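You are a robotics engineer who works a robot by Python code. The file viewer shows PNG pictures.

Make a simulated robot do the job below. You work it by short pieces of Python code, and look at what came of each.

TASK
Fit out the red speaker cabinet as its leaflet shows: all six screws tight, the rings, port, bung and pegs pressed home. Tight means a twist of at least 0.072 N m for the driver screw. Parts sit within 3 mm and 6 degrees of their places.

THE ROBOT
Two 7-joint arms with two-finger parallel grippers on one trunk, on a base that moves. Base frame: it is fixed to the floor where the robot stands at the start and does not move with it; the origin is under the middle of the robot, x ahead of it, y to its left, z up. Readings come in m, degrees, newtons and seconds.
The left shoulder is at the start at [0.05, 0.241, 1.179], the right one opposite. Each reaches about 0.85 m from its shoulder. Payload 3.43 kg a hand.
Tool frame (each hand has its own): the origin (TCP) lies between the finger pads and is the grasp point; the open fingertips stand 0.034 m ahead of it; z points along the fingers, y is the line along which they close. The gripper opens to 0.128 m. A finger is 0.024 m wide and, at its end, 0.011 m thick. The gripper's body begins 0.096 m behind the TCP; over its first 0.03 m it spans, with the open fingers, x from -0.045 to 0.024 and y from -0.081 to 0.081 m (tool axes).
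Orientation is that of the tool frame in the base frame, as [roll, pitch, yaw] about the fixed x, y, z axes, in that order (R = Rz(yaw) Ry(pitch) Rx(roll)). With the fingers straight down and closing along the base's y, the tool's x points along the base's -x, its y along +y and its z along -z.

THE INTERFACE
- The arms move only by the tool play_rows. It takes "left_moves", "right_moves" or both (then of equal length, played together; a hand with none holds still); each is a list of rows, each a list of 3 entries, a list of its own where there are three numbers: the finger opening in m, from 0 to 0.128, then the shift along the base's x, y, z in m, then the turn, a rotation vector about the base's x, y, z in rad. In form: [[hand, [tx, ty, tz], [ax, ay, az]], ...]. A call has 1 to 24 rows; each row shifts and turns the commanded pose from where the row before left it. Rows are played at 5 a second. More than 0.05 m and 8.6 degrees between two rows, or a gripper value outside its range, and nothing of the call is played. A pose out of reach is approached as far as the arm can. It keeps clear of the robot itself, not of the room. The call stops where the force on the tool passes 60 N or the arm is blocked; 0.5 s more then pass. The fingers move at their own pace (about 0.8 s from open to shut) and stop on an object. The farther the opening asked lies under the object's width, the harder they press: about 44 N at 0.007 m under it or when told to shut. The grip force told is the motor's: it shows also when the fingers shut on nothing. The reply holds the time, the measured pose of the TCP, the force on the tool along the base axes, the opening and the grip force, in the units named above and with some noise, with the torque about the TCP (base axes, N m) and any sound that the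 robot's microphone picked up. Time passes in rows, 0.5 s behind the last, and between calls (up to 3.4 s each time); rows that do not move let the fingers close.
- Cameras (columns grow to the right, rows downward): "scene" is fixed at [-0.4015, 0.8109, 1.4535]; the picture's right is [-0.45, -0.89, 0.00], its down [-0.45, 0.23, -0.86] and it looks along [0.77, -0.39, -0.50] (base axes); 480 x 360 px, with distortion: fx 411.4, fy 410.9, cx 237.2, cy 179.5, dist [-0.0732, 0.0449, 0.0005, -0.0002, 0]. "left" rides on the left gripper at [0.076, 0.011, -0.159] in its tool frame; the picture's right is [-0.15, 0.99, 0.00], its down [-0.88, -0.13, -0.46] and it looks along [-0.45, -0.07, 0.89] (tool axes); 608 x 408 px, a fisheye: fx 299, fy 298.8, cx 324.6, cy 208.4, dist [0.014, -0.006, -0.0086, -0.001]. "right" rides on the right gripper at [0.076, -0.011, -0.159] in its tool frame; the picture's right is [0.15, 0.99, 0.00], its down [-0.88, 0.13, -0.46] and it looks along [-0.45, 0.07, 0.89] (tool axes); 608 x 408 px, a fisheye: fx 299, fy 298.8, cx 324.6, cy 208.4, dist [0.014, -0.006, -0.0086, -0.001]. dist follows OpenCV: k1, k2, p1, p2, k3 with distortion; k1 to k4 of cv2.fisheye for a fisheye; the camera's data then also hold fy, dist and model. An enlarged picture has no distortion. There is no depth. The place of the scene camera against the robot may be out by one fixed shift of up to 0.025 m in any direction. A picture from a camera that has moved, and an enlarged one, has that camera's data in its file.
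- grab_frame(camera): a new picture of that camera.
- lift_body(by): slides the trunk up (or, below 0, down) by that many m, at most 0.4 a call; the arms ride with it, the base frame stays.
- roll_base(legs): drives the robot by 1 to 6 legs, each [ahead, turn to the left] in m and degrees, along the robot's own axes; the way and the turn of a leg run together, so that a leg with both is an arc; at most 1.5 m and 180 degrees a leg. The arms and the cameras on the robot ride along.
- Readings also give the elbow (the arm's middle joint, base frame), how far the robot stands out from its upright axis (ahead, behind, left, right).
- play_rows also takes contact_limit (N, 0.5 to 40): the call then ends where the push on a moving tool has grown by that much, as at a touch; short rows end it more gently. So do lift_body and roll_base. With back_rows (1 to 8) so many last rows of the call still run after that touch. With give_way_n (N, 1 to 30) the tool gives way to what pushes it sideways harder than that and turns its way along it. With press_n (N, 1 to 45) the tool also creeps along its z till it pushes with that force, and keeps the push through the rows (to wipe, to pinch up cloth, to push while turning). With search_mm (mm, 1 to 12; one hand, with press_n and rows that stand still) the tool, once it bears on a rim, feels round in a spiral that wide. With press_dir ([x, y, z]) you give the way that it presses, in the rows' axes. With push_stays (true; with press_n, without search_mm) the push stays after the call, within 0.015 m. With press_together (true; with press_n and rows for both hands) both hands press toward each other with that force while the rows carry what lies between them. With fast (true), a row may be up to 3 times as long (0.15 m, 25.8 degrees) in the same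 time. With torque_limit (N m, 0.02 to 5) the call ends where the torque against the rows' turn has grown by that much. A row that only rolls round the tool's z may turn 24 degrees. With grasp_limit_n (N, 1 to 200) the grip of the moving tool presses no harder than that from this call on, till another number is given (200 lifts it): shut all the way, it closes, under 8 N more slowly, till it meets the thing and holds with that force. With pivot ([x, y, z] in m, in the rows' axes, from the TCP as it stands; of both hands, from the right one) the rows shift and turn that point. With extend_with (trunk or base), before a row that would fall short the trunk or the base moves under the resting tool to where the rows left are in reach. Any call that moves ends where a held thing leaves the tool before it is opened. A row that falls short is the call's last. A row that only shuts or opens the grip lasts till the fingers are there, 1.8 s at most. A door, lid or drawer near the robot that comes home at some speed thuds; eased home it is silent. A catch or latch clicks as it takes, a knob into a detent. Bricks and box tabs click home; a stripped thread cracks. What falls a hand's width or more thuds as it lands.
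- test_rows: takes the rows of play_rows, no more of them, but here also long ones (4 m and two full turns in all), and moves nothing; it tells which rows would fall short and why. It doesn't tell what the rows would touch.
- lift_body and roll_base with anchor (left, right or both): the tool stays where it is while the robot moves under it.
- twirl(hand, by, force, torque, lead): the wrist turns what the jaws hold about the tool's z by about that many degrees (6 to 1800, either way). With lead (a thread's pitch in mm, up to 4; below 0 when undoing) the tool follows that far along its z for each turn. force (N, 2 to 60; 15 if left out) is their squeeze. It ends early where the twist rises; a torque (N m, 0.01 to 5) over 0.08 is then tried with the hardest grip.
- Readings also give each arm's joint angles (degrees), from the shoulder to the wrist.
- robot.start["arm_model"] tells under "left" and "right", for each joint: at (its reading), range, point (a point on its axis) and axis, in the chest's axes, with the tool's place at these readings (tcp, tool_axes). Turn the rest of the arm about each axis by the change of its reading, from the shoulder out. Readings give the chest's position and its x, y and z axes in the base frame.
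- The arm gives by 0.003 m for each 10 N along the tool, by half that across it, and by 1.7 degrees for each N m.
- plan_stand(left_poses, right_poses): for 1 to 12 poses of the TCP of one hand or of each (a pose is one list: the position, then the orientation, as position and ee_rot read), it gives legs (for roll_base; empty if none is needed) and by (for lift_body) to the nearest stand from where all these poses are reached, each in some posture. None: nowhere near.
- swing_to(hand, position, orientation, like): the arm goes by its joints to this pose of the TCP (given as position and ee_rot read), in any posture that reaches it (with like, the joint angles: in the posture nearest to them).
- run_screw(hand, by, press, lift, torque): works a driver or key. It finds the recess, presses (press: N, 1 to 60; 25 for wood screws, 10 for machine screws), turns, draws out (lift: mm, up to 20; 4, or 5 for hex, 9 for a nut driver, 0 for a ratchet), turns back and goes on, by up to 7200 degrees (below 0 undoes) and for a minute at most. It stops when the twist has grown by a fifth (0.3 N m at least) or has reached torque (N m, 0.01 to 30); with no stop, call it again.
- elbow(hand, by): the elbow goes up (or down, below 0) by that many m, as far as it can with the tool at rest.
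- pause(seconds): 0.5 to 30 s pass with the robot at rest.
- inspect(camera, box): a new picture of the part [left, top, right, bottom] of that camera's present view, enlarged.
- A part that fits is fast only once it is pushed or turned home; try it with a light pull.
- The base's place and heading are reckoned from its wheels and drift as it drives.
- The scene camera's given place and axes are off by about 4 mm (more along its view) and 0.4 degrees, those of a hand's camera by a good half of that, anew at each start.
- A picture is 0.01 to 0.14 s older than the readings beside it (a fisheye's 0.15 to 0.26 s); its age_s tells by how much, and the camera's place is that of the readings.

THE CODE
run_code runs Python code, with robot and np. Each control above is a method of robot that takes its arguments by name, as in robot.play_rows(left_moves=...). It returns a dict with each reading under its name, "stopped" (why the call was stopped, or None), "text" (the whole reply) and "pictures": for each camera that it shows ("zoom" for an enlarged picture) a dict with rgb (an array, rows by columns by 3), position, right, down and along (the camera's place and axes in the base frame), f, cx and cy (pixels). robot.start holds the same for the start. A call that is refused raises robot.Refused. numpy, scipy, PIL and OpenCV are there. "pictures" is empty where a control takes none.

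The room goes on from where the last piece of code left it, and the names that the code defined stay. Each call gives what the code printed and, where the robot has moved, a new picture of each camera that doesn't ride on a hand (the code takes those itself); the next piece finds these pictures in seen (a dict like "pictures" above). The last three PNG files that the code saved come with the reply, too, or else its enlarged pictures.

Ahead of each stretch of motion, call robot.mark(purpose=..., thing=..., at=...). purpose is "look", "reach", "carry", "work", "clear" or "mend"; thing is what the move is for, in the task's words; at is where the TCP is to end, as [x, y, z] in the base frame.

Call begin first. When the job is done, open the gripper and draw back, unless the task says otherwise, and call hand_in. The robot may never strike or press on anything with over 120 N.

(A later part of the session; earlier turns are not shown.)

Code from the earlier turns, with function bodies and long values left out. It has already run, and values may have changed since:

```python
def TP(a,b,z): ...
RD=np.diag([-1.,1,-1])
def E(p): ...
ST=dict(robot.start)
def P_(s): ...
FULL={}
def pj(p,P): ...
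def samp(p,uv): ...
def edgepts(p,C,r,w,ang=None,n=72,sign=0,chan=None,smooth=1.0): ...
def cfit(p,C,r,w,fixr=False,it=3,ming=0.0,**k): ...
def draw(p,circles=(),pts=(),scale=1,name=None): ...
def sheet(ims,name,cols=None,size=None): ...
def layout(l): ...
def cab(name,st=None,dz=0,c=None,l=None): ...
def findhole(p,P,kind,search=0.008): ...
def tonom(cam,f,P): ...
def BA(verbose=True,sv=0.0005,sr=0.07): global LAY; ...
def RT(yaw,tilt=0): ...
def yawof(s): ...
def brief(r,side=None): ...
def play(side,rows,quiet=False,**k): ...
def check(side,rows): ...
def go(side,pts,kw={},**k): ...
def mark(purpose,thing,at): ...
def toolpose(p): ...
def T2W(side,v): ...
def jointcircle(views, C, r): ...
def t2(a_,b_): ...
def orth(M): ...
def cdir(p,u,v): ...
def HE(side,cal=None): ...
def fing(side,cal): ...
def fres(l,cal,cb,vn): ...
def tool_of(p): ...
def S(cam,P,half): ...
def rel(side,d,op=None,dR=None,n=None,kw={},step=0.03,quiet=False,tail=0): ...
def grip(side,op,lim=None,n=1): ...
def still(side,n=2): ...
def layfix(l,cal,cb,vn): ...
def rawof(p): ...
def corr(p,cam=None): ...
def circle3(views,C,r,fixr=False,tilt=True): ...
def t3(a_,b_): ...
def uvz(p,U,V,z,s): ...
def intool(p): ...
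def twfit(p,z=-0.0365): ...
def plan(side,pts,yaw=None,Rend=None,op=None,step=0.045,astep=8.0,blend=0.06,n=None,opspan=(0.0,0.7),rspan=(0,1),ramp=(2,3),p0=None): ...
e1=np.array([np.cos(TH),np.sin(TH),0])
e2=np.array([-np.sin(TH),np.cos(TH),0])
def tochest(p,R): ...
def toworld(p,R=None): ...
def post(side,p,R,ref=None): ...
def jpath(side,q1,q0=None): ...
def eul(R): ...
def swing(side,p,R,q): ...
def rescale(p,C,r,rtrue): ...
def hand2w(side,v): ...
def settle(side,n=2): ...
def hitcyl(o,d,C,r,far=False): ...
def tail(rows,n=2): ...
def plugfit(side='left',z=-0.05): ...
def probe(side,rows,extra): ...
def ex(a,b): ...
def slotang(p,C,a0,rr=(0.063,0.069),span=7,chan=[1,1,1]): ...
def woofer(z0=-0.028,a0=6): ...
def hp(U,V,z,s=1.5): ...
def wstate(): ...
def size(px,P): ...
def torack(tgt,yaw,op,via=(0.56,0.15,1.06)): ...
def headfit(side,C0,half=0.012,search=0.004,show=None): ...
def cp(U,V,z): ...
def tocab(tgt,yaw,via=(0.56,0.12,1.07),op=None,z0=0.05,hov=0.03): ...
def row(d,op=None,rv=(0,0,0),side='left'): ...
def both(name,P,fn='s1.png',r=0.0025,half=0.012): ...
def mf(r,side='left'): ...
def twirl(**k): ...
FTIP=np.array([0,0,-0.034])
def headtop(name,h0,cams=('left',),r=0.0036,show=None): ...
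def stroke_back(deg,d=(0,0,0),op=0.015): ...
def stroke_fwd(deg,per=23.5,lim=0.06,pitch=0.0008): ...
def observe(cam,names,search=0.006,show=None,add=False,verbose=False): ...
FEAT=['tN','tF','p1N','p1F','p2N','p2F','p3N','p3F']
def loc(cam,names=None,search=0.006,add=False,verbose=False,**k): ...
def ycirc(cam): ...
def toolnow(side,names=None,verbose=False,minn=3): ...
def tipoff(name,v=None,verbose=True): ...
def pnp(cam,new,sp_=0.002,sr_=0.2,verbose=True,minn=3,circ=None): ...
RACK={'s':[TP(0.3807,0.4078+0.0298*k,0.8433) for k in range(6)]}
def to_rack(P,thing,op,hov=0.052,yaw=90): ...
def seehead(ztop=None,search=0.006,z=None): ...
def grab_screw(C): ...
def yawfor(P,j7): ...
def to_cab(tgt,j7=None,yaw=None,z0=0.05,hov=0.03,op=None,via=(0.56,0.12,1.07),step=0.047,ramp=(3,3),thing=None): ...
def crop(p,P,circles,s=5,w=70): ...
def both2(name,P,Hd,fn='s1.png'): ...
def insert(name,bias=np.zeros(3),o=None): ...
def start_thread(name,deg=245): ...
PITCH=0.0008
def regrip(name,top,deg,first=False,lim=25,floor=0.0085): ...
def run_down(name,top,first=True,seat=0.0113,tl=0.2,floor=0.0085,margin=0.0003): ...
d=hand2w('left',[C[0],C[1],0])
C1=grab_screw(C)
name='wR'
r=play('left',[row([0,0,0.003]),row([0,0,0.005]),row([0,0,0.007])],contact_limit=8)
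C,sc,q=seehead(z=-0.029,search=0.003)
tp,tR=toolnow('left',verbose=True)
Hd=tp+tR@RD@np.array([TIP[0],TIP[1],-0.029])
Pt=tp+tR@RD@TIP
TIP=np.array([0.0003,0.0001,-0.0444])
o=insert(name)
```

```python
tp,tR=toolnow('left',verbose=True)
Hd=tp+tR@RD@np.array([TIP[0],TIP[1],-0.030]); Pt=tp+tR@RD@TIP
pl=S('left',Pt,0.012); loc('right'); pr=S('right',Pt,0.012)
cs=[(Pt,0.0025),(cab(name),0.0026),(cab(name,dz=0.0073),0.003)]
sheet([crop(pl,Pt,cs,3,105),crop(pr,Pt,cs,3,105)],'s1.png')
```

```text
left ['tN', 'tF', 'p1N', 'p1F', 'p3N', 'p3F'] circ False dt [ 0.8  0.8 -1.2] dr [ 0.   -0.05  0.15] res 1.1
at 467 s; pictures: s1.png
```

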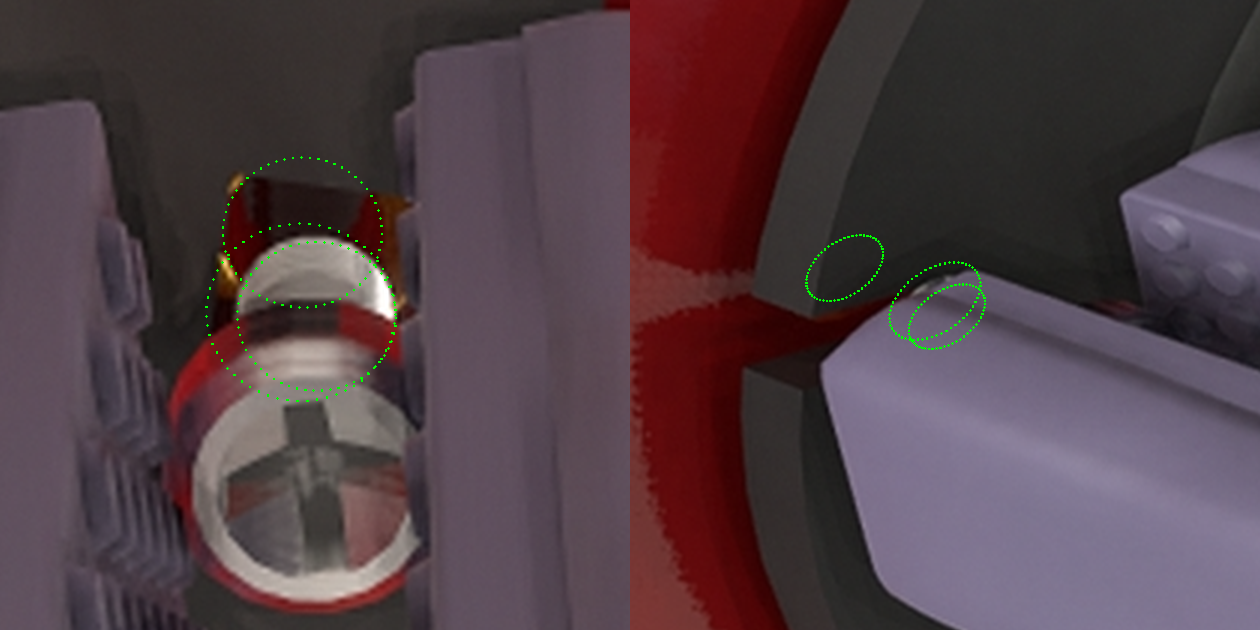

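```python
from PIL import Image, ImageDraw
import cv2
def topdown(p,C,half=0.012,px=600,grid=0.002,gain=1.0):
    a=np.linspace(half,-half,px); A,B=np.meshgrid(a,a,indexing='ij')   # up = +e1, left = +e2
    P=C[None,None,:]+A[...,None]*e1+B[...,None]*e2
    uv=np.array(pj(p,P.reshape(-1,3))); 
    if uv.shape[0]==2 and uv.shape[1]!=2: uv=uv.T
    uv=uv.reshape(px,px,2).astype(np.float32)
    im=cv2.remap(np.asarray(p['rgb']).astype(np.uint8),uv[...,0],uv[...,1],cv2.INTER_CUBIC)
    im=Image.fromarray(np.clip(255*(im/255.)**(1/gain),0,255).astype(np.uint8)); d=ImageDraw.Draw(im)
    n=int(half/grid)
    for i in range(-n,n+1):
        for j in range(-n,n+1):
            x=px/2-j*grid/half*px/2; y=px/2-i*grid/half*px/2; r=3 if i==j==0 else 1
            d.ellipse([x-r,y-r,x+r,y+r],fill=(0,255,0) if (i==0 or j==0) else (255,255,0))
    return im
print(e1,e2)
C0=cab(name,dz=0.0073)
sheet([topdown(pl,C0,gain=1.6),topdown(S('right',C0+-0.004*e2,0.016),C0,gain=1.6)],'s1.png')
```

```text
[0.9288 0.3705 0.    ] [-0.3705  0.9288  0.    ]
at 467 s; pictures: s1.png
```

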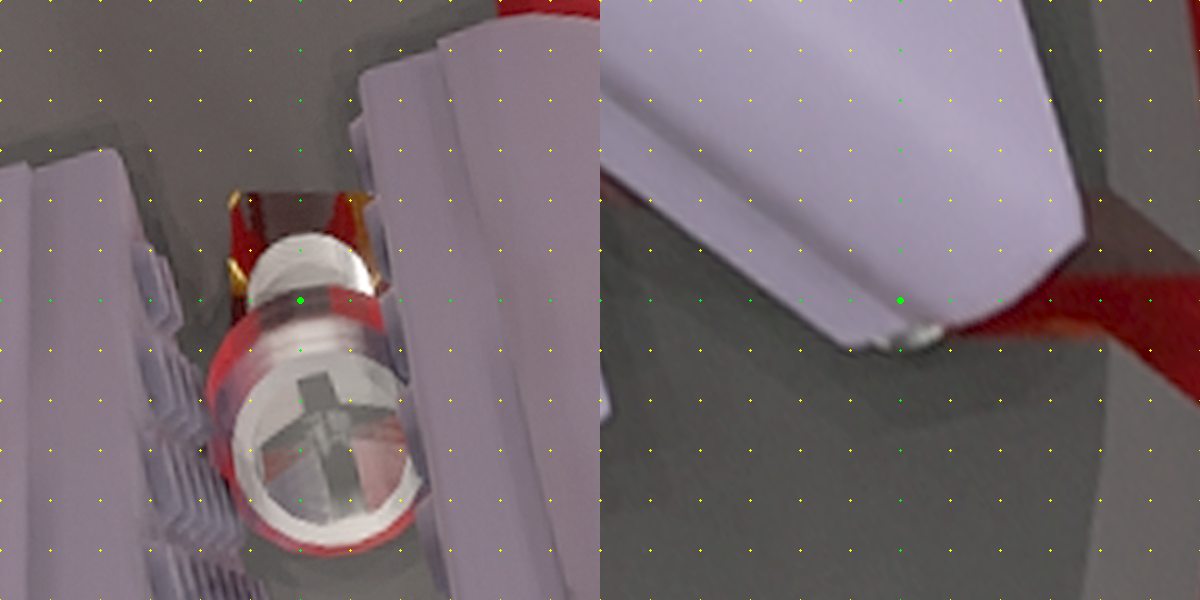

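```python
ims=[]
for nm in ('wN','wF'):
    C0=cab(nm,dz=0.0073); ims.append(topdown(S('right',C0,0.016),C0,gain=1.6))
sheet(ims,'s1.png')
ims=[]
for nm in ('wN','wF'):
    C0=cab(nm,dz=0.0073)
    try: ims.append(topdown(S('left',C0,0.016),C0,gain=1.6))
    except Exception as e: print(nm,e)
sheet(ims,'s2.png')
for nm in ('W','wN','wF','wL','wR','T','tN','tF'): print(nm,np.round(E(cab(nm))*1000,1))
draw(corr(FULL['left'],'left'),[],scale=2,name='s3.png')
```

```text
W [ 505.8 -161.9  988.9]
wN [ 441.8 -161.8  988.9]
wF [ 569.8 -161.9  988.9]
wL [505.8 -97.9 988.9]
wR [ 505.7 -225.9  988.9]
T [ 505.7 -295.9  988.9]
tN [ 468.7 -295.8  988.9]
tF [ 542.7 -295.9  988.9]
at 467 s; pictures: s1.png, s2.png, s3.png
```

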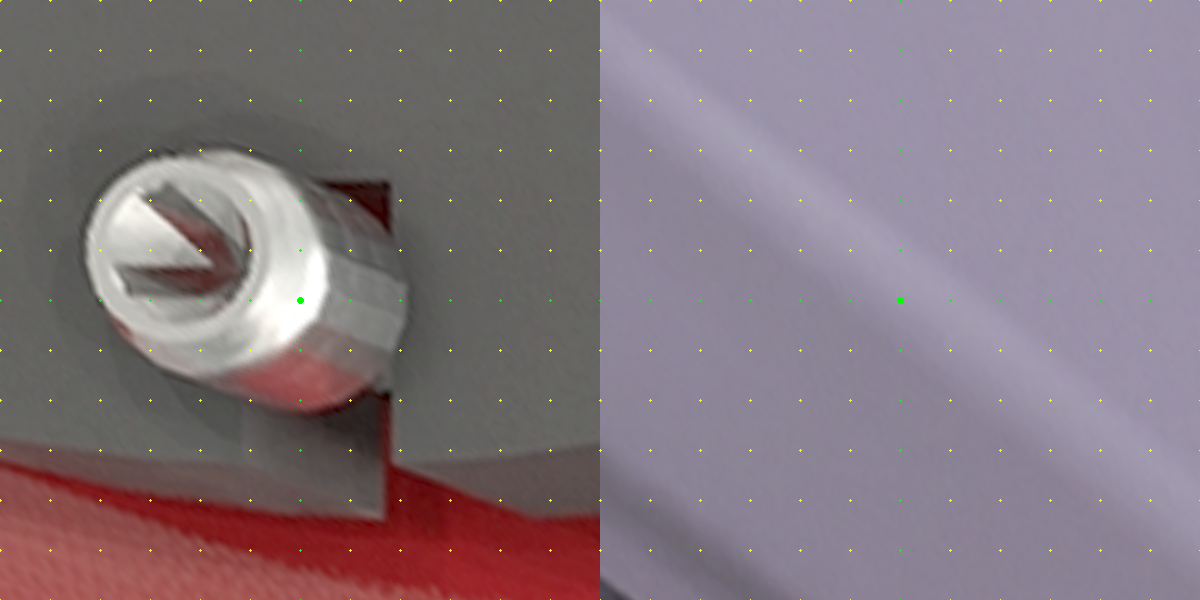

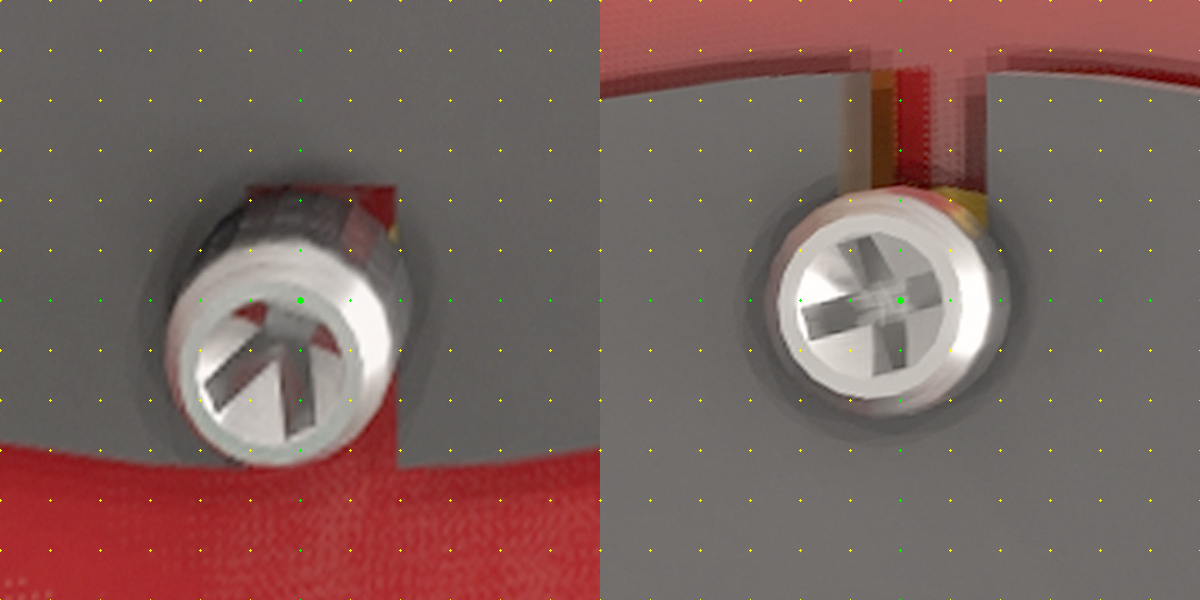

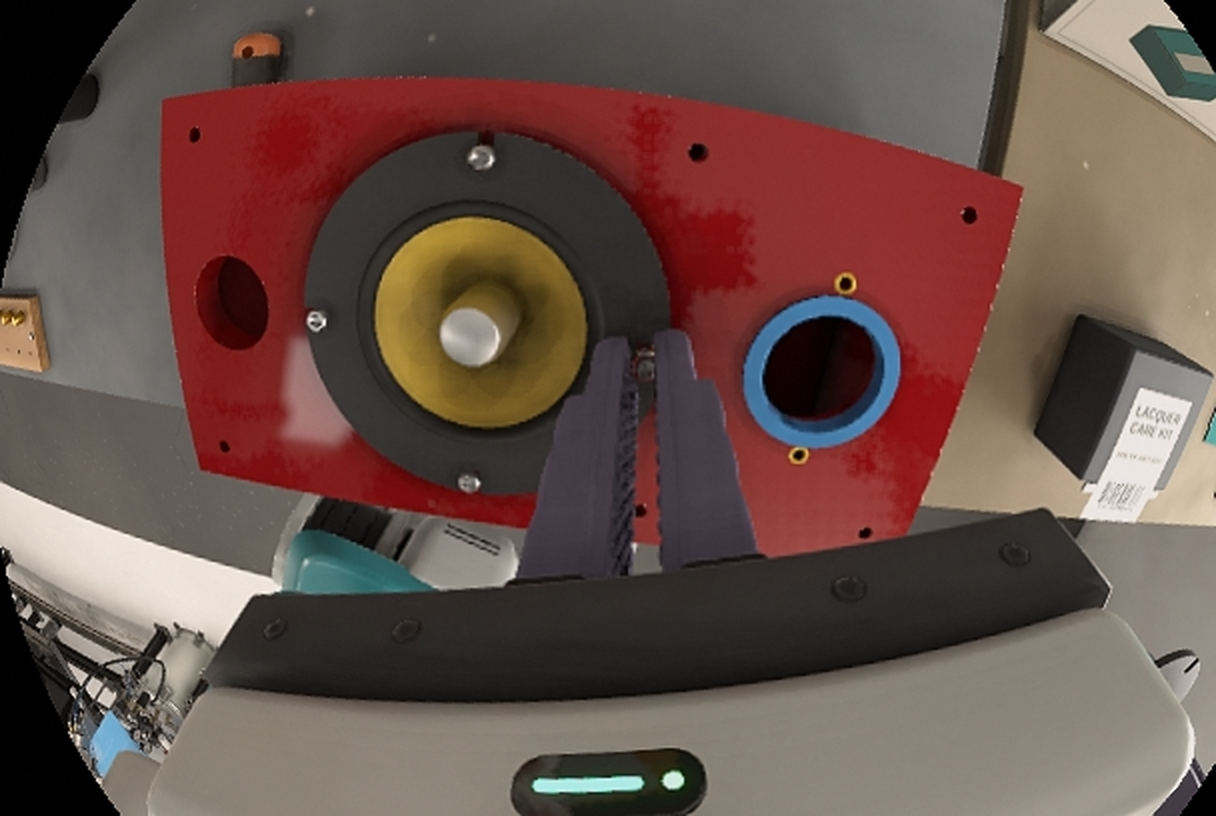

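```python
o=tipoff(name); d=0.0014*e1-o; d[2]=0
r=play('left',tail([row(d+[0,0,0.0004])],2),quiet=True)
o=tipoff(name)
r=play('left',[row([0,0,-0.0013])]*3,contact_limit=3.5)
o=tipoff(name)
```

```text
left ['tN', 'tF', 'p1N', 'p1F', 'p2F', 'p3N', 'p3F'] circ False dt [ 0.8  0.9 -1.1] dr [-0.01 -0.06  0.15] res 1.1
   off [ 0.53 -0.42  8.86] tilt [ 0.21 -0.14] z by reading 8.8
left ['tN', 'tF', 'p1N', 'p1F', 'p2F', 'p3N', 'p3F'] circ False dt [ 0.7  0.9 -0.8] dr [-0.03 -0.07  0.15] res 0.9
   off [1.2  0.02 9.2 ] tilt [ 0.19 -0.11] z by reading 8.8
t 468.0 | left E [ 0.505  -0.2279  1.0392] yaw -163.4 rot [-179.8   -0.3] F [-0.2, -0.1, 0.5] M [0.03, 0.02, 0.0] open 0.0080 grip 30.5 q [102  11 -87  93 -78  95 120] | left joints allow a turn about the tool's z of: [290.0, -50.0]
left ['tN', 'tF', 'p1N', 'p1F', 'p2N', 'p2F', 'p3N', 'p3F'] circ False dt [-0.2  0.8  2.1] dr [ 0.01 -0.    0.13] res 1.4
   off [1.48 0.02 7.66] tilt [ 0.21 -0.1 ] z by reading 5.9
at 468 s; pictures: scene, 1806_zoom.png, 1807_zoom.png, 1808_zoom.png
```

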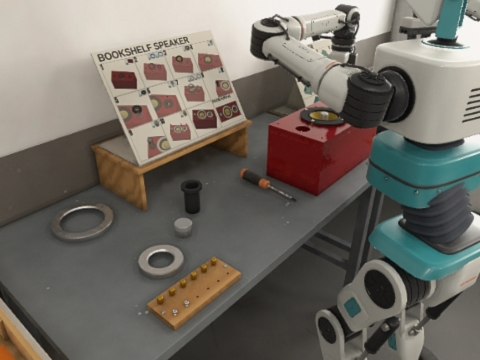

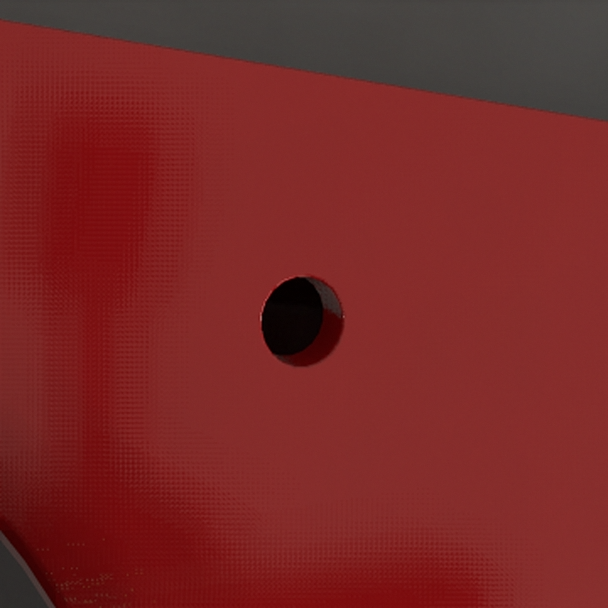

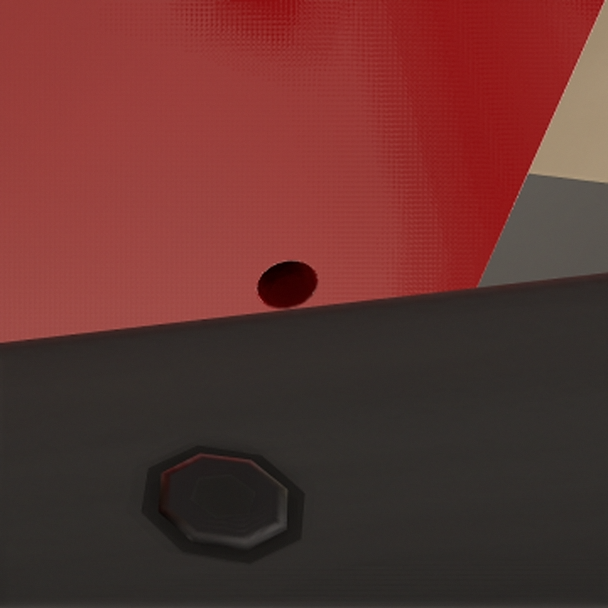

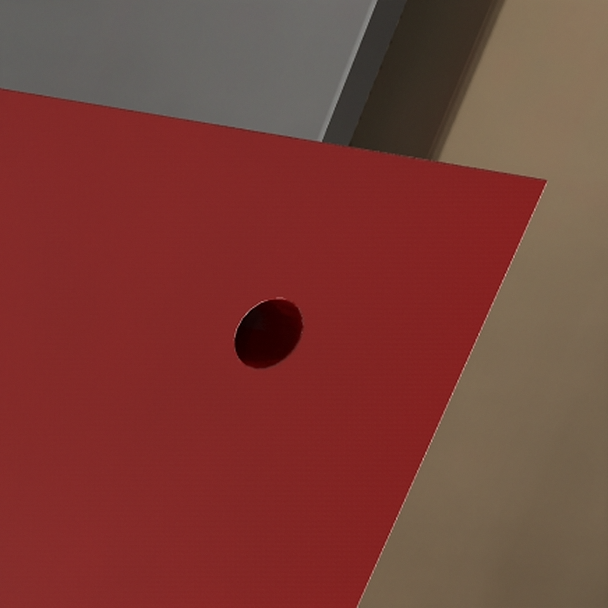

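```python
rows=[row(-0.0005*e1+[0,0,-0.001])]*2+[row([0,0,-0.0012])]*4
r=play('left',tail(rows,2),contact_limit=4)
o=tipoff(name)
tp,tR=toolnow('left'); Hd=tp+tR@RD@np.array([TIP[0],TIP[1],-0.030])
pl=S('left',Hd,0.012); draw(pl,[(Hd,0.0036),(cab(name,dz=Hd[2]-cab(name)[2]),0.0036)],name='s1.png')
print('head',(Hd[2]-cab(name)[2])*1000)
```

```text
t 469.6 | left E [ 0.5041 -0.2275  1.0357] yaw -163.4 rot [-179.8   -0.4] F [-0.2, 0.2, -0.1] M [0.02, -0.02, 0.02] open 0.0080 grip 30.1 q [102  11 -87  93 -78  95 120] | left joints allow a turn about the tool's z of: [290.0, -50.0] | stopped in row 5 (left hand): the force on the tool changed by as much as was asked; the commanded pose now lies on the row's line, as far along as the tool got | STOPPED: stopped in row 5 (left hand): the force on the tool changed by as much as was asked; the commanded pose now lies on the row's line, as far along as the tool got
left ['tN', 'tF', 'p1N', 'p1F', 'p3F'] circ False dt [ 0.4  0.5 -0.7] dr [-0.01 -0.01  0.14] res 0.4
   off [ 0.42 -0.03  1.72] tilt [ 0.26 -0.15] z by reading 2.4
head 16.12088641795728
at 470 s; pictures: scene, s1.png
```

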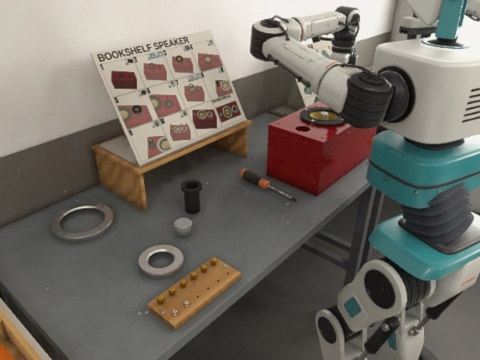

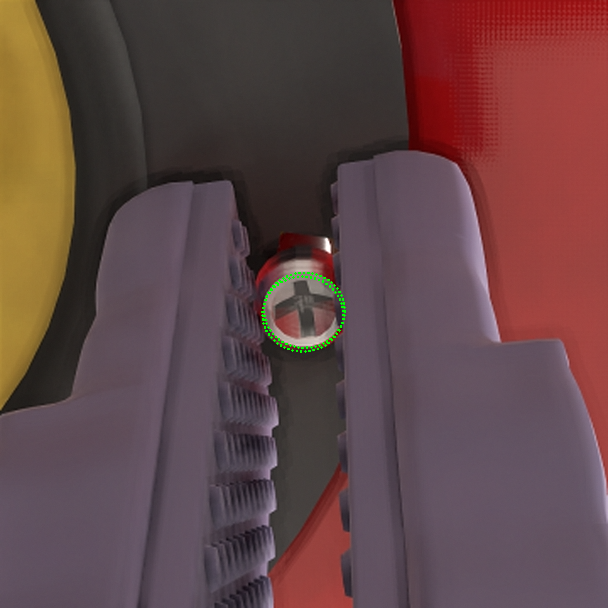

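```python
F=start_thread(name)
o=tipoff(name); print(headtop(name,0.015,show='s2.png'))
```

```text
pull [ 0.8   2.06 -1.92] dz 0.0 j7 -124.1
left ['tN', 'p1F', 'p2N', 'p2F', 'p3N'] circ False dt [-0.4  0.7 -0. ] dr [ 0.07 -0.04 -0.01] res 0.6
   off [-0.34  0.63  0.62] tilt [-0.08  0.14] z by reading 1.3
[0.015]
at 474 s; pictures: scene, s2.png
```

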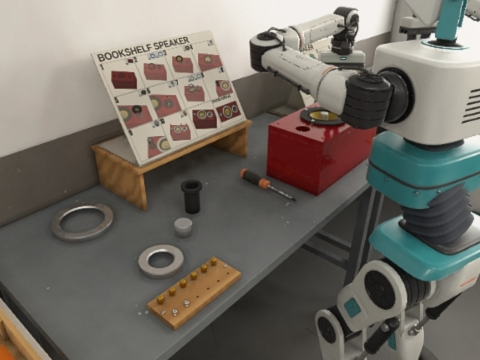

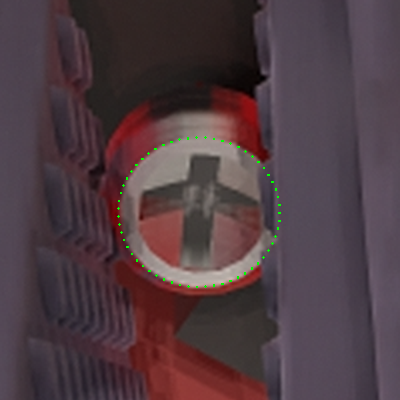

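```python
top=run_down(name,0.0150); print(top)
o=tipoff(name,v=FTIP); print(headtop(name,top,show='s2.png'))
```

```text
off [-0.2 -0.  11.3] head 14.9 est 15.0 grip 0.0079 turned 244 F [2.4, 2.4, 0.0] 
  off [ 0.1  0.2 11.5] head 14.3 est 14.4 grip 0.0077 turned 245 F [2.1, 1.8, -0.2] 
  off [ 0.1 -0.3 12. ] head 13.9 est 13.8 grip 0.0076 turned 245 F [2.3, 3.8, 0.3] 
  off [-0.2  0.4 10.1] head 13.3 est 13.3 grip 0.0079 turned 245 F [3.3, 1.2, 0.4] 
  off [ 0.2  0.9 10.1] head 12.8 est 12.8 grip 0.0077 turned 245 F [-1.8, 4.2, 0.2] 
  off [ 0.1 -0.1  9.6] head 12.3 est 12.2 grip 0.0080 turned 246 F [1.8, 2.9, -1.1] 
0.011701864817433094
left ['tN', 'p1F', 'p2N', 'p2F', 'p3N'] circ False dt [-0.6 -0.1  0.7] dr [-0.21  0.03  1.65] res 0.8
   off [-0.13  0.25  8.83] tilt [-0.05  0.25] z by reading 7.7
[0.0117]
at 518 s; pictures: scene, s2.png
```

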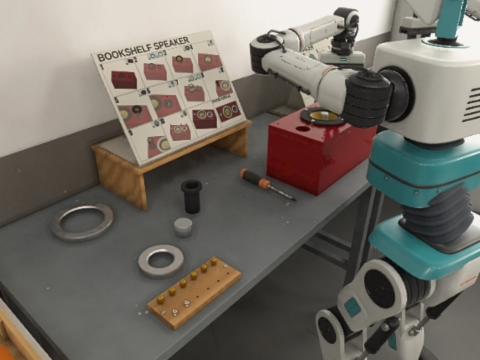

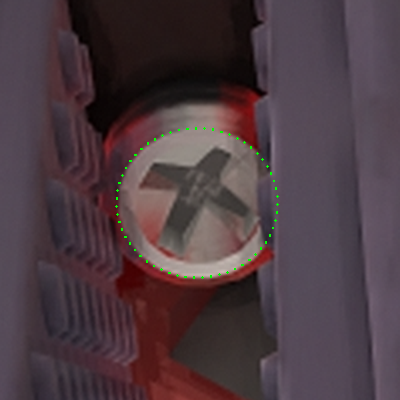

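```python
r=twirl(by=720,force=25,lead=0.8,torque=0.11)
o=tipoff(name,v=FTIP); print(headtop(name,0.0113,show='s2.png'))
```

```text
t 540.3 | left E [ 0.5052 -0.2278  1.0305] yaw 22.8 rot [179.8   0. ] F [0.2, 0.4, 0.5] M [0.0, -0.01, -0.02] open 0.0147 grip 0.0 q [ 95  10 -80  93 -84 100 -53] | left_mean force: [-0.01, 0.11, 0.32] | right_mean force: [-0.03, -0.13, -2.74] | fingers rolled: 133.0 | strokes: 3 | stopped: the twist at the wrist rose to the torque asked for | STOPPED: the twist at the wrist rose to the torque asked for
left ['tN', 'tF', 'p1N', 'p2N', 'p3N', 'p3F'] circ False dt [ 1.3  0.4 -0.4] dr [0.02 0.01 0.07] res 1.3
   off [-0.37 -0.37  8.66] tilt [0.26 0.02] z by reading 7.6
[0.0115]
at 540 s; pictures: scene, s2.png
```

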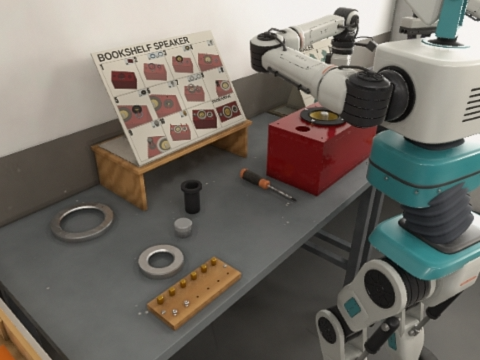

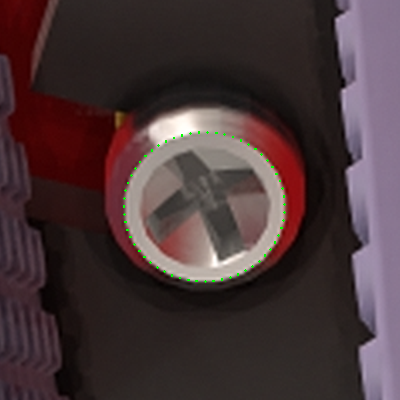

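```python
to_rack(RACK['s'][4],'driver screw',0.018)
C4,sc,q=seehead(0.8433); print(C4,sc); a=draw(q,[(C4,0.0036)],name='s2.png')
loc('right'); ims=[]
for nm in ('wR','wF'):
    pr=S('right',cab(nm,dz=0.009),0.012); ims.append(draw(pr,[(cab(nm,dz=0.0113),0.0036),(cab(nm,dz=0.0073),0.00425)]))
sheet(ims,'s1.png')
```

```text
t 545.0 | left E [0.3797 0.5286 0.8961] yaw 90.1 rot [179.9   0.1] F [-0.4, 0.1, -0.4] M [0.01, 0.0, 0.01] open 0.0178 grip 0.0 q [  91  143  -99  102  -92   82 -110] | left_mean force: [-0.1, -0.05, -0.29] | right_mean force: [0.22, -0.05, -2.85] | left joints allow a turn about the tool's z of: [60.0, -280.0]
[-0.0027 -0.     -0.0532] 0.8350230414746541
at 545 s; pictures: scene, s2.png, s1.png
```

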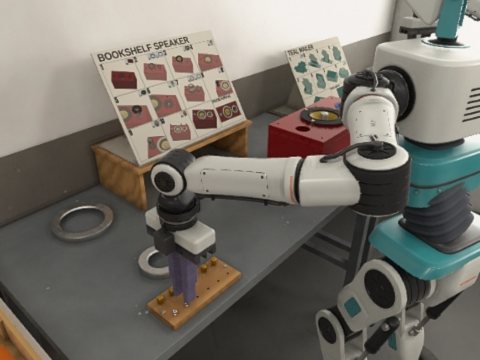

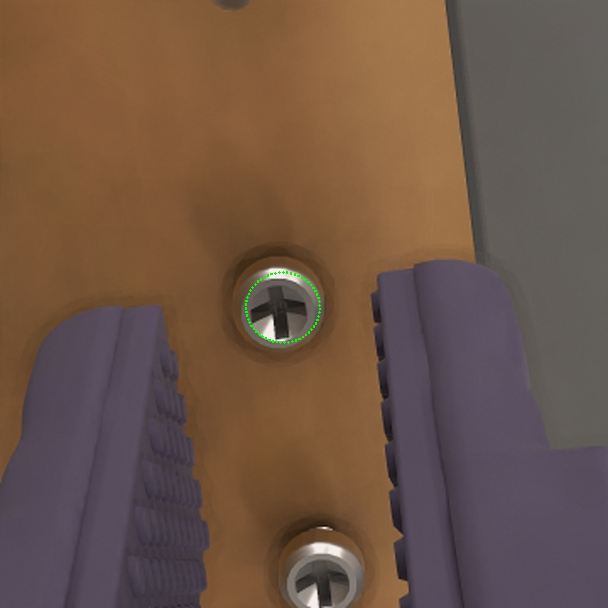

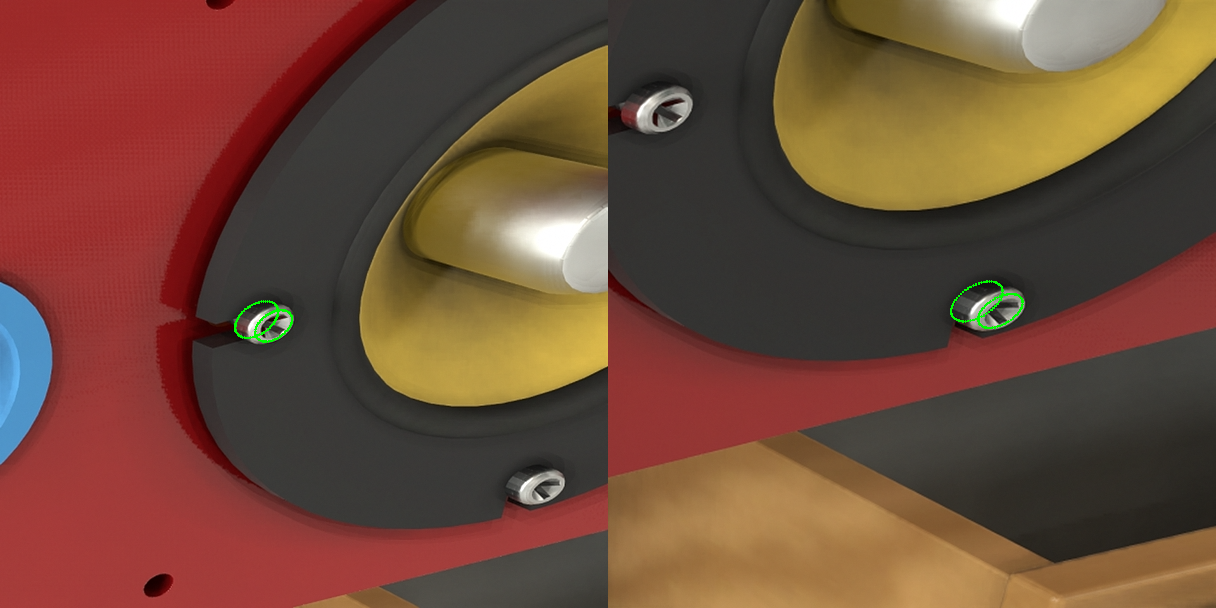

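```python
p=S('right',T2W('right',[0,0,0.036]),0.053); print(twfit(p))
def topdown_h(q,C,half=0.012,px=600,grid=0.002,gain=1.0):
    global e1,e2
    s=(e1,e2); e1,e2=np.array([1.,0,0]),np.array([0,1.,0])
    try: return topdown(q,np.array(C,float),half,px,grid,gain)
    finally: e1,e2=s
ims=[]
for x in (0.037,-0.037):
    v=np.array([x,0,-0.0365]); p=S('right',P_('right')+hand2w('right',v),0.014); ims.append(topdown_h(intool(p),v,gain=1.8))
sheet(ims,'s1.png')
tgt=cab('T',dz=0.077)
rows=plan('right',[TP(0.47,-0.36,1.10),tgt+[0,0,0.02],tgt],yaw=0,step=0.03,blend=0.05,ramp=(3,3)); print(len(rows),check('right',rows),yawof('right'),post('right',tgt,RT(0)))
```

```text
(array([ -0.36,  -0.21, -36.5 ]), np.float64(43.79), 0.07)
12 True -27.446818830950974 [ 104.1021   24.6822  -85.7611   96.6812  -75.9703   98.4103 -127.02  ]
at 545 s; pictures: scene, s1.png
```

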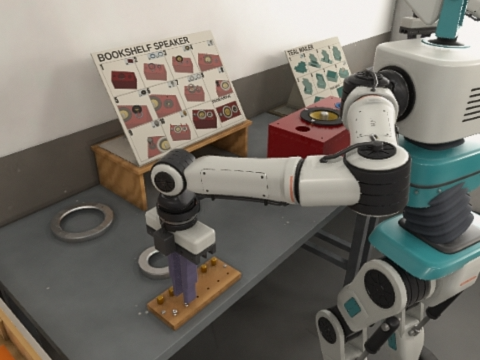

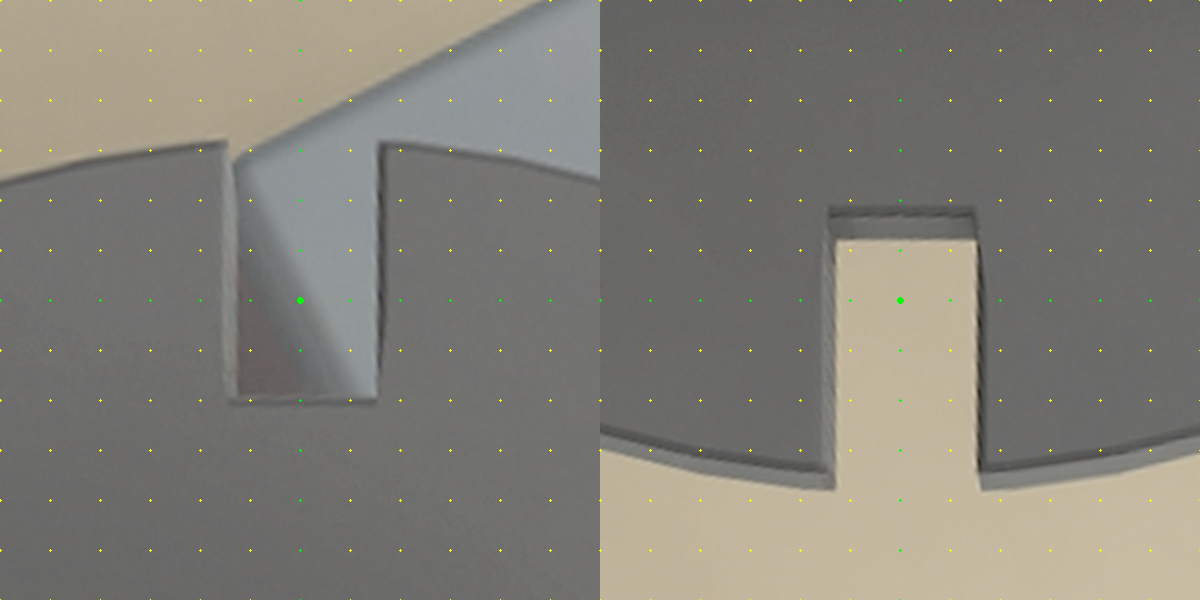

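```python
mark('carry','tweeter',cab('T',dz=0.044))
r=play('right',tail(rows,3))
TW=np.array([-0.0003,-0.00015,-0.0365])
def twoff(show=True):
    n=loc('right',verbose=False); tp,tR=tool_of(corr(FULL['right'],'right'))
    c=tp+tR@RD@TW; f=tR@RD@np.array([1.,0,0]); ax=cab('tF')-cab('tN')
    yaw=np.degrees(np.arctan2(np.cross(ax,f)[2],ax@f)); o=c-cab('T')
    print(n,'off',np.round(E(o)*1000,2),'yaw %.2f'%yaw,'tilt',np.round(np.degrees(E(np.cross([0,0,-1],tR[:,2])))[:2],2),'z by reading %.1f'%((P_('right')[2]+TW[2]-cab('T')[2])*1000))
    return o,yaw,np.cross([0,0,-1],tR[:,2])
o,yw,tl=twoff()
print(twfit(S('right',T2W('right',[0,0,0.036]),0.053)))
draw(corr(FULL['right'],'right'),[(cab('T'),0.031)],scale=2,name='s1.png')
```

```text
t 548.1 | right E [ 0.5042 -0.2953  1.0663] yaw -0.2 rot [-179.8    0. ] F [-0.9, 0.5, -2.8] M [0.0, -0.01, 0.0] open 0.0377 grip 42.3 q [ 107   25  -89   97  -74   96 -128] | left_mean force: [0.37, 0.01, 0.1] | right_mean force: [0.04, -0.13, -2.63] | right joints allow a turn about the tool's z of: [330.0, -40.0]
['tN', 'p1N', 'p1F', 'p2N', 'p3N'] off [ 0.08  1.33 41.81] yaw 0.01 tilt [-0.01  0.13] z by reading 40.9
(array([ -0.4 ,  -0.26, -36.5 ]), np.float64(43.91), 0.11)
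at 548 s; pictures: scene, s1.png
```

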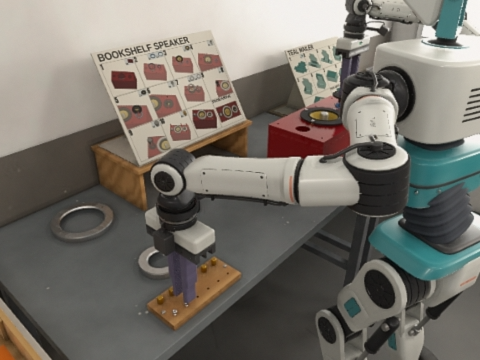

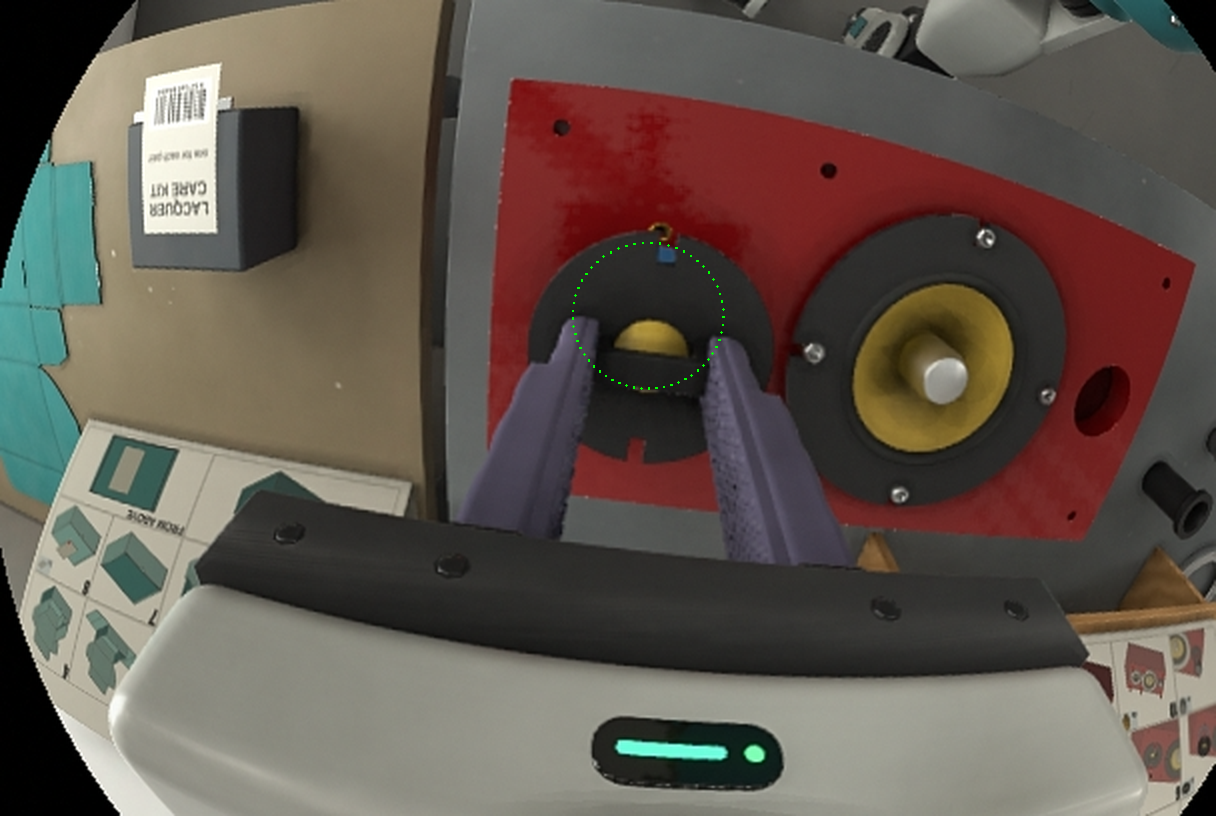

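```python
rows=[row([-o[0],-o[1],-0.004],side='right')]+[row([0,0,-0.005],side='right')]*5
r=play('right',tail(rows,3),contact_limit=5)
FEAT_P=[n for n in FEAT if n.startswith('p')]; print(FEAT)
def twoff():
    n=loc('right',names=FEAT_P); tp,tR=tool_of(corr(FULL['right'],'right'))
    c=tp+tR@RD@TW; f=tR@RD@np.array([1.,0,0]); ax=cab('tF')-cab('tN')
    yaw=np.degrees(np.arctan2(np.cross(ax,f)[2],ax@f)); o=c-cab('T')
    print(n,'off',np.round(E(o)*1000,2),'yaw %.2f'%yaw,'tilt',np.round(np.degrees(E(np.cross([0,0,-1],tR[:,2])))[:2],2),'z by reading %.1f'%((P_('right')[2]+TW[2]-cab('T')[2])*1000))
    return o,yaw,np.cross([0,0,-1],tR[:,2])
o,yw,tl=twoff()
print(twfit(S('right',T2W('right',[0,0,0.036]),0.053)))
sheet([topdown(S('right',cab('tN',dz=0.005),0.014),cab('tN'),gain=1.6),topdown(S('right',cab('tN',dz=0.005),0.014),cab('tN',dz=o[2]),gain=1.6)],'s1.png')
```

```text
t 550.1 | right E [ 0.505  -0.2974  1.0383] yaw -0.2 rot [-179.8    0. ] F [-0.3, 0.3, -1.9] M [0.0, -0.01, -0.01] open 0.0377 grip 41.8 q [ 105   26  -91   99  -76   93 -127] | left_mean force: [-0.09, 0.36, 0.18] | right_mean force: [0.72, 0.23, -2.98] | right joints allow a turn about the tool's z of: [330.0, -40.0]
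['tN', 'tF', 'p1N', 'p1F', 'p2N', 'p2F', 'p3N', 'p3F']
['p1F', 'p2N', 'p3N'] off [-0.01 -0.54 13.08] yaw 0.01 tilt [-0.02  0.08] z by reading 12.9
(array([ -0.5 ,  -0.29, -36.5 ]), np.float64(43.99), 0.21)
at 550 s; pictures: scene, s1.png
```

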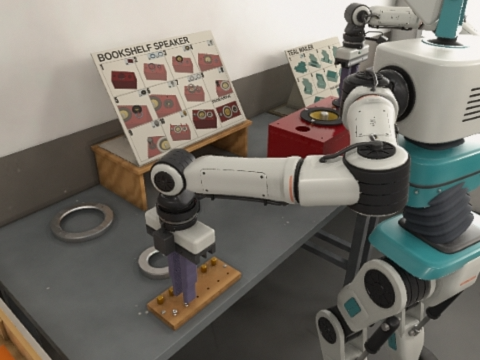

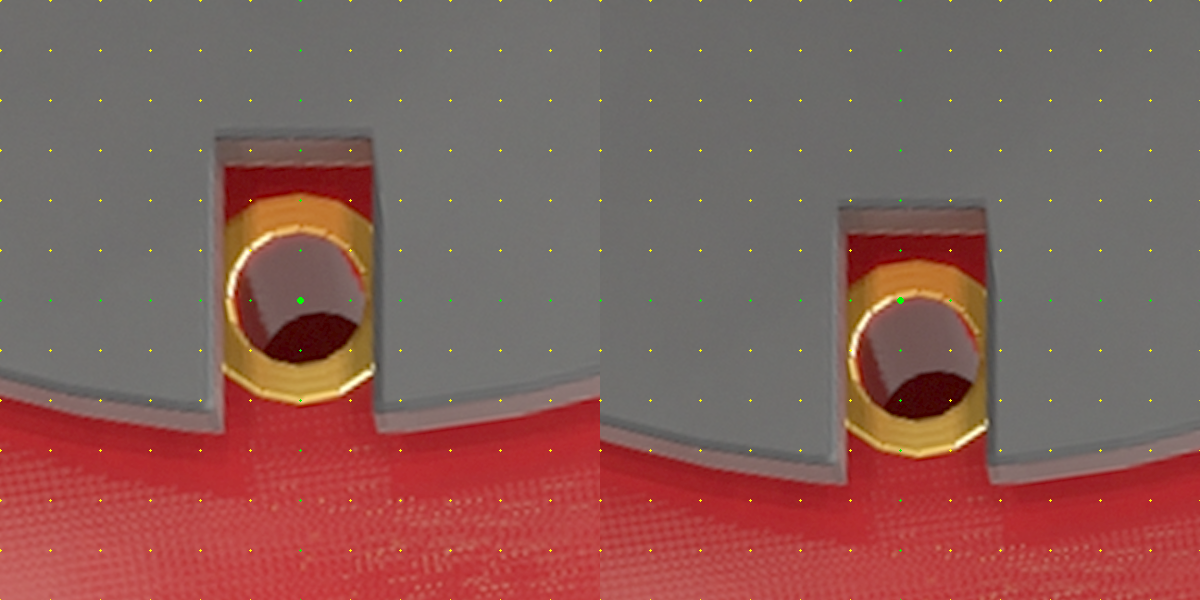

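```python
rows=[row(0.0006*e2+[0,0,-0.0015],side='right')]+[row([0,0,-0.0015],side='right')]*5
r=play('right',tail(rows,2),contact_limit=4)
settle('right',2)
o,yw,tl=twoff()
print(twfit(S('right',T2W('right',[0,0,0.036]),0.053)))
sheet([topdown(S('right',cab('tN',dz=0.005),0.014),cab('tN',dz=o[2]),gain=1.6),topdown(S('right',cab('tF',dz=0.005),0.014),cab('tF',dz=o[2]),gain=1.6)],'s1.png')
print(ST['right_mean force'])
```

```text
t 551.8 | right E [ 0.5071 -0.2967  1.033 ] yaw -0.2 rot [-179.8    0. ] F [-0.8, 0.6, -2.0] M [0.0, -0.02, 0.02] open 0.0377 grip 42.2 q [ 104   26  -92   99  -77   93 -127] | right joints allow a turn about the tool's z of: [330.0, -40.0] | stopped in row 6 (right hand): the force on the tool changed by as much as was asked; the commanded pose now lies on the row's line, as far along as the tool got | STOPPED: stopped in row 6 (right hand): the force on the tool changed by as much as was asked; the commanded pose now lies on the row's line, as far along as the tool got
['p1F', 'p2N', 'p3N'] off [0.97 0.65 8.36] yaw 0.01 tilt [-0.05  0.13] z by reading 7.6
(array([ -0.51,  -0.32, -36.5 ]), np.float64(43.97), 0.21)
[-0.18, 0.0, -2.36]
at 552 s; pictures: scene, s1.png
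```

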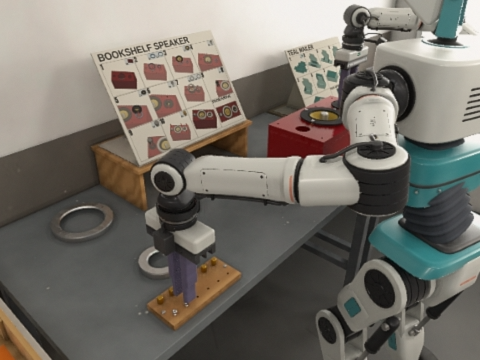

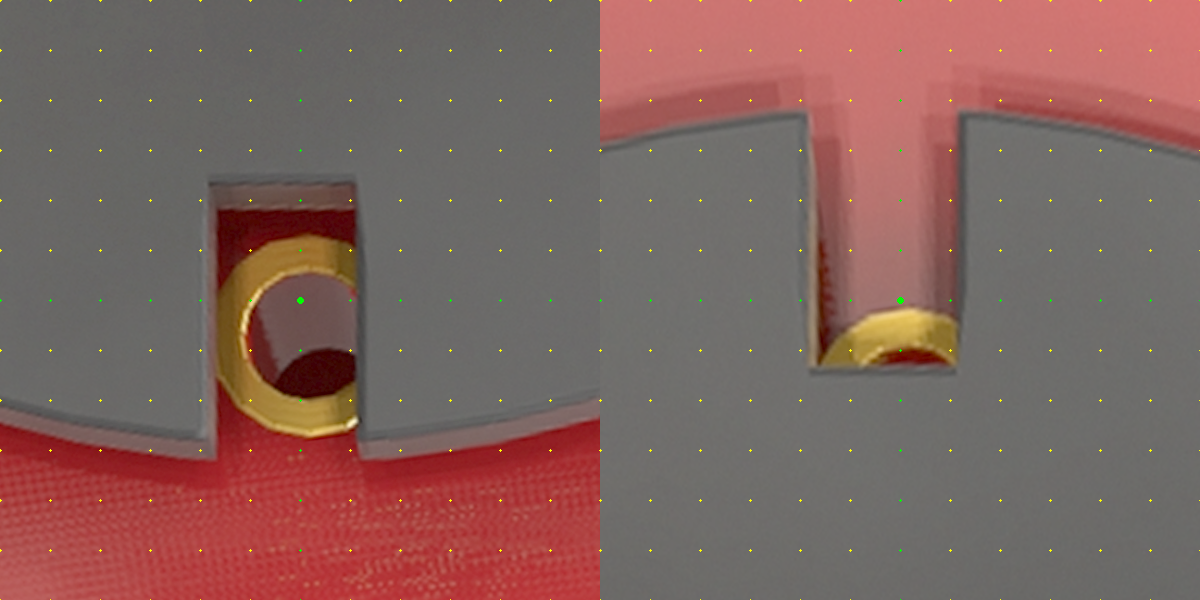

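```python
r=play('right',tail([row([-o[0]*0.8,-o[1]*0.8,-0.0003],side='right')],3))
o,yw,tl=twoff()
sheet([topdown(S('right',cab('tN',dz=0.005),0.014),cab('tN',dz=o[2]),gain=1.6),topdown(S('right',cab('tF',dz=0.005),0.014),cab('tF',dz=o[2]),gain=1.6)],'s1.png')
```

```text
t 553.1 | right E [ 0.5046 -0.2968  1.033 ] yaw -0.2 rot [-180.    -0.1] F [2.1, 0.1, -0.4] M [0.04, -0.04, -0.03] open 0.0377 grip 42.1 q [ 104   26  -91   99  -77   93 -127] | left_mean force: [0.32, 0.04, -0.03] | right_mean force: [1.53, 0.32, -0.35] | right joints allow a turn about the tool's z of: [330.0, -40.0]
['p1F', 'p2N', 'p3N'] off [0.23 0.75 8.26] yaw -0.06 tilt [ 0.03 -0.02] z by reading 7.6
at 553 s; pictures: scene, s1.png
```

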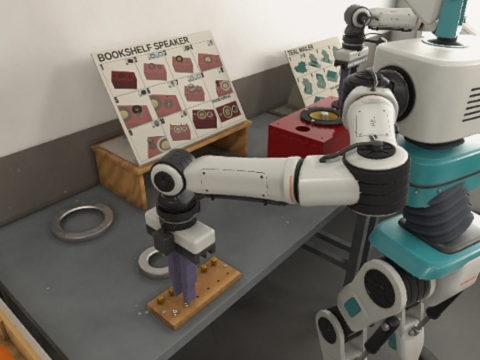

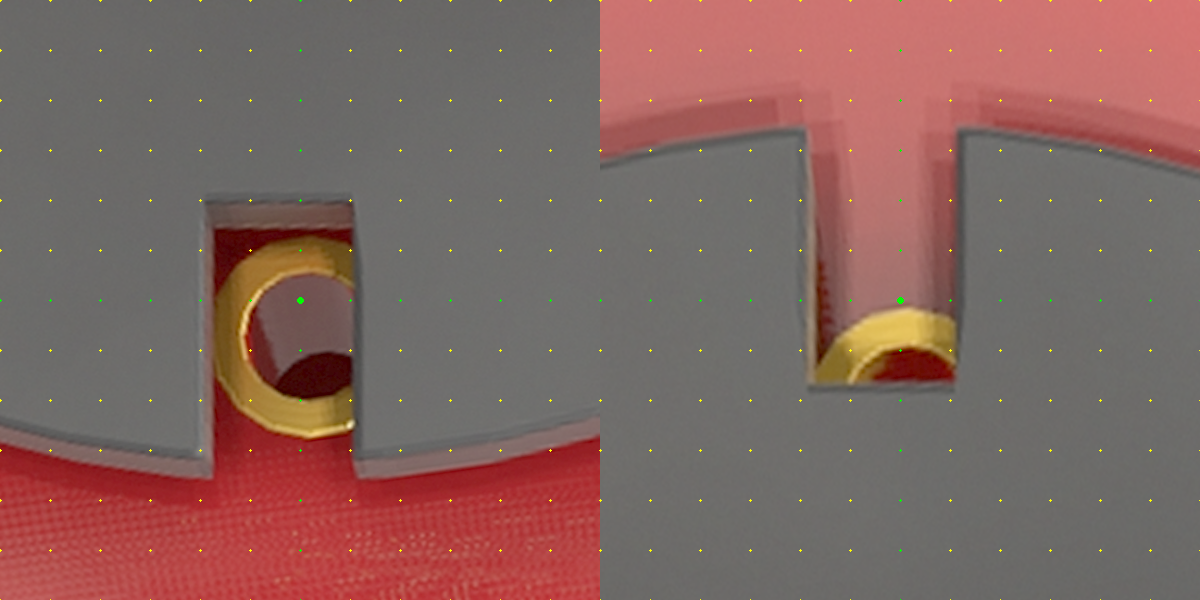

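```python
r=play('right',tail([row(-0.0008*e2,side='right')],3))
o,yw,tl=twoff()
sheet([topdown(S('right',cab('tN',dz=0.005),0.014),cab('tN',dz=o[2]),gain=1.6),topdown(S('right',cab('tF',dz=0.005),0.014),cab('tF',dz=o[2]),gain=1.6)],'s1.png')
```

```text
t 554.0 | right E [ 0.5051 -0.2975  1.0343] yaw -0.0 rot [-180.    -0.2] F [-0.6, -0.1, -1.3] M [0.02, -0.01, 0.04] open 0.0377 grip 42.5 q [ 104   26  -91   99  -77   93 -127] | left_mean force: [-0.17, -0.13, 0.01] | right_mean force: [0.07, 0.43, -2.11] | right joints allow a turn about the tool's z of: [330.0, -40.0]
['p1F', 'p2N', 'p3N'] off [-0.62  0.18  8.35] yaw 0.03 tilt [-0.02  0.12] z by reading 8.9
at 554 s; pictures: scene, s1.png
```

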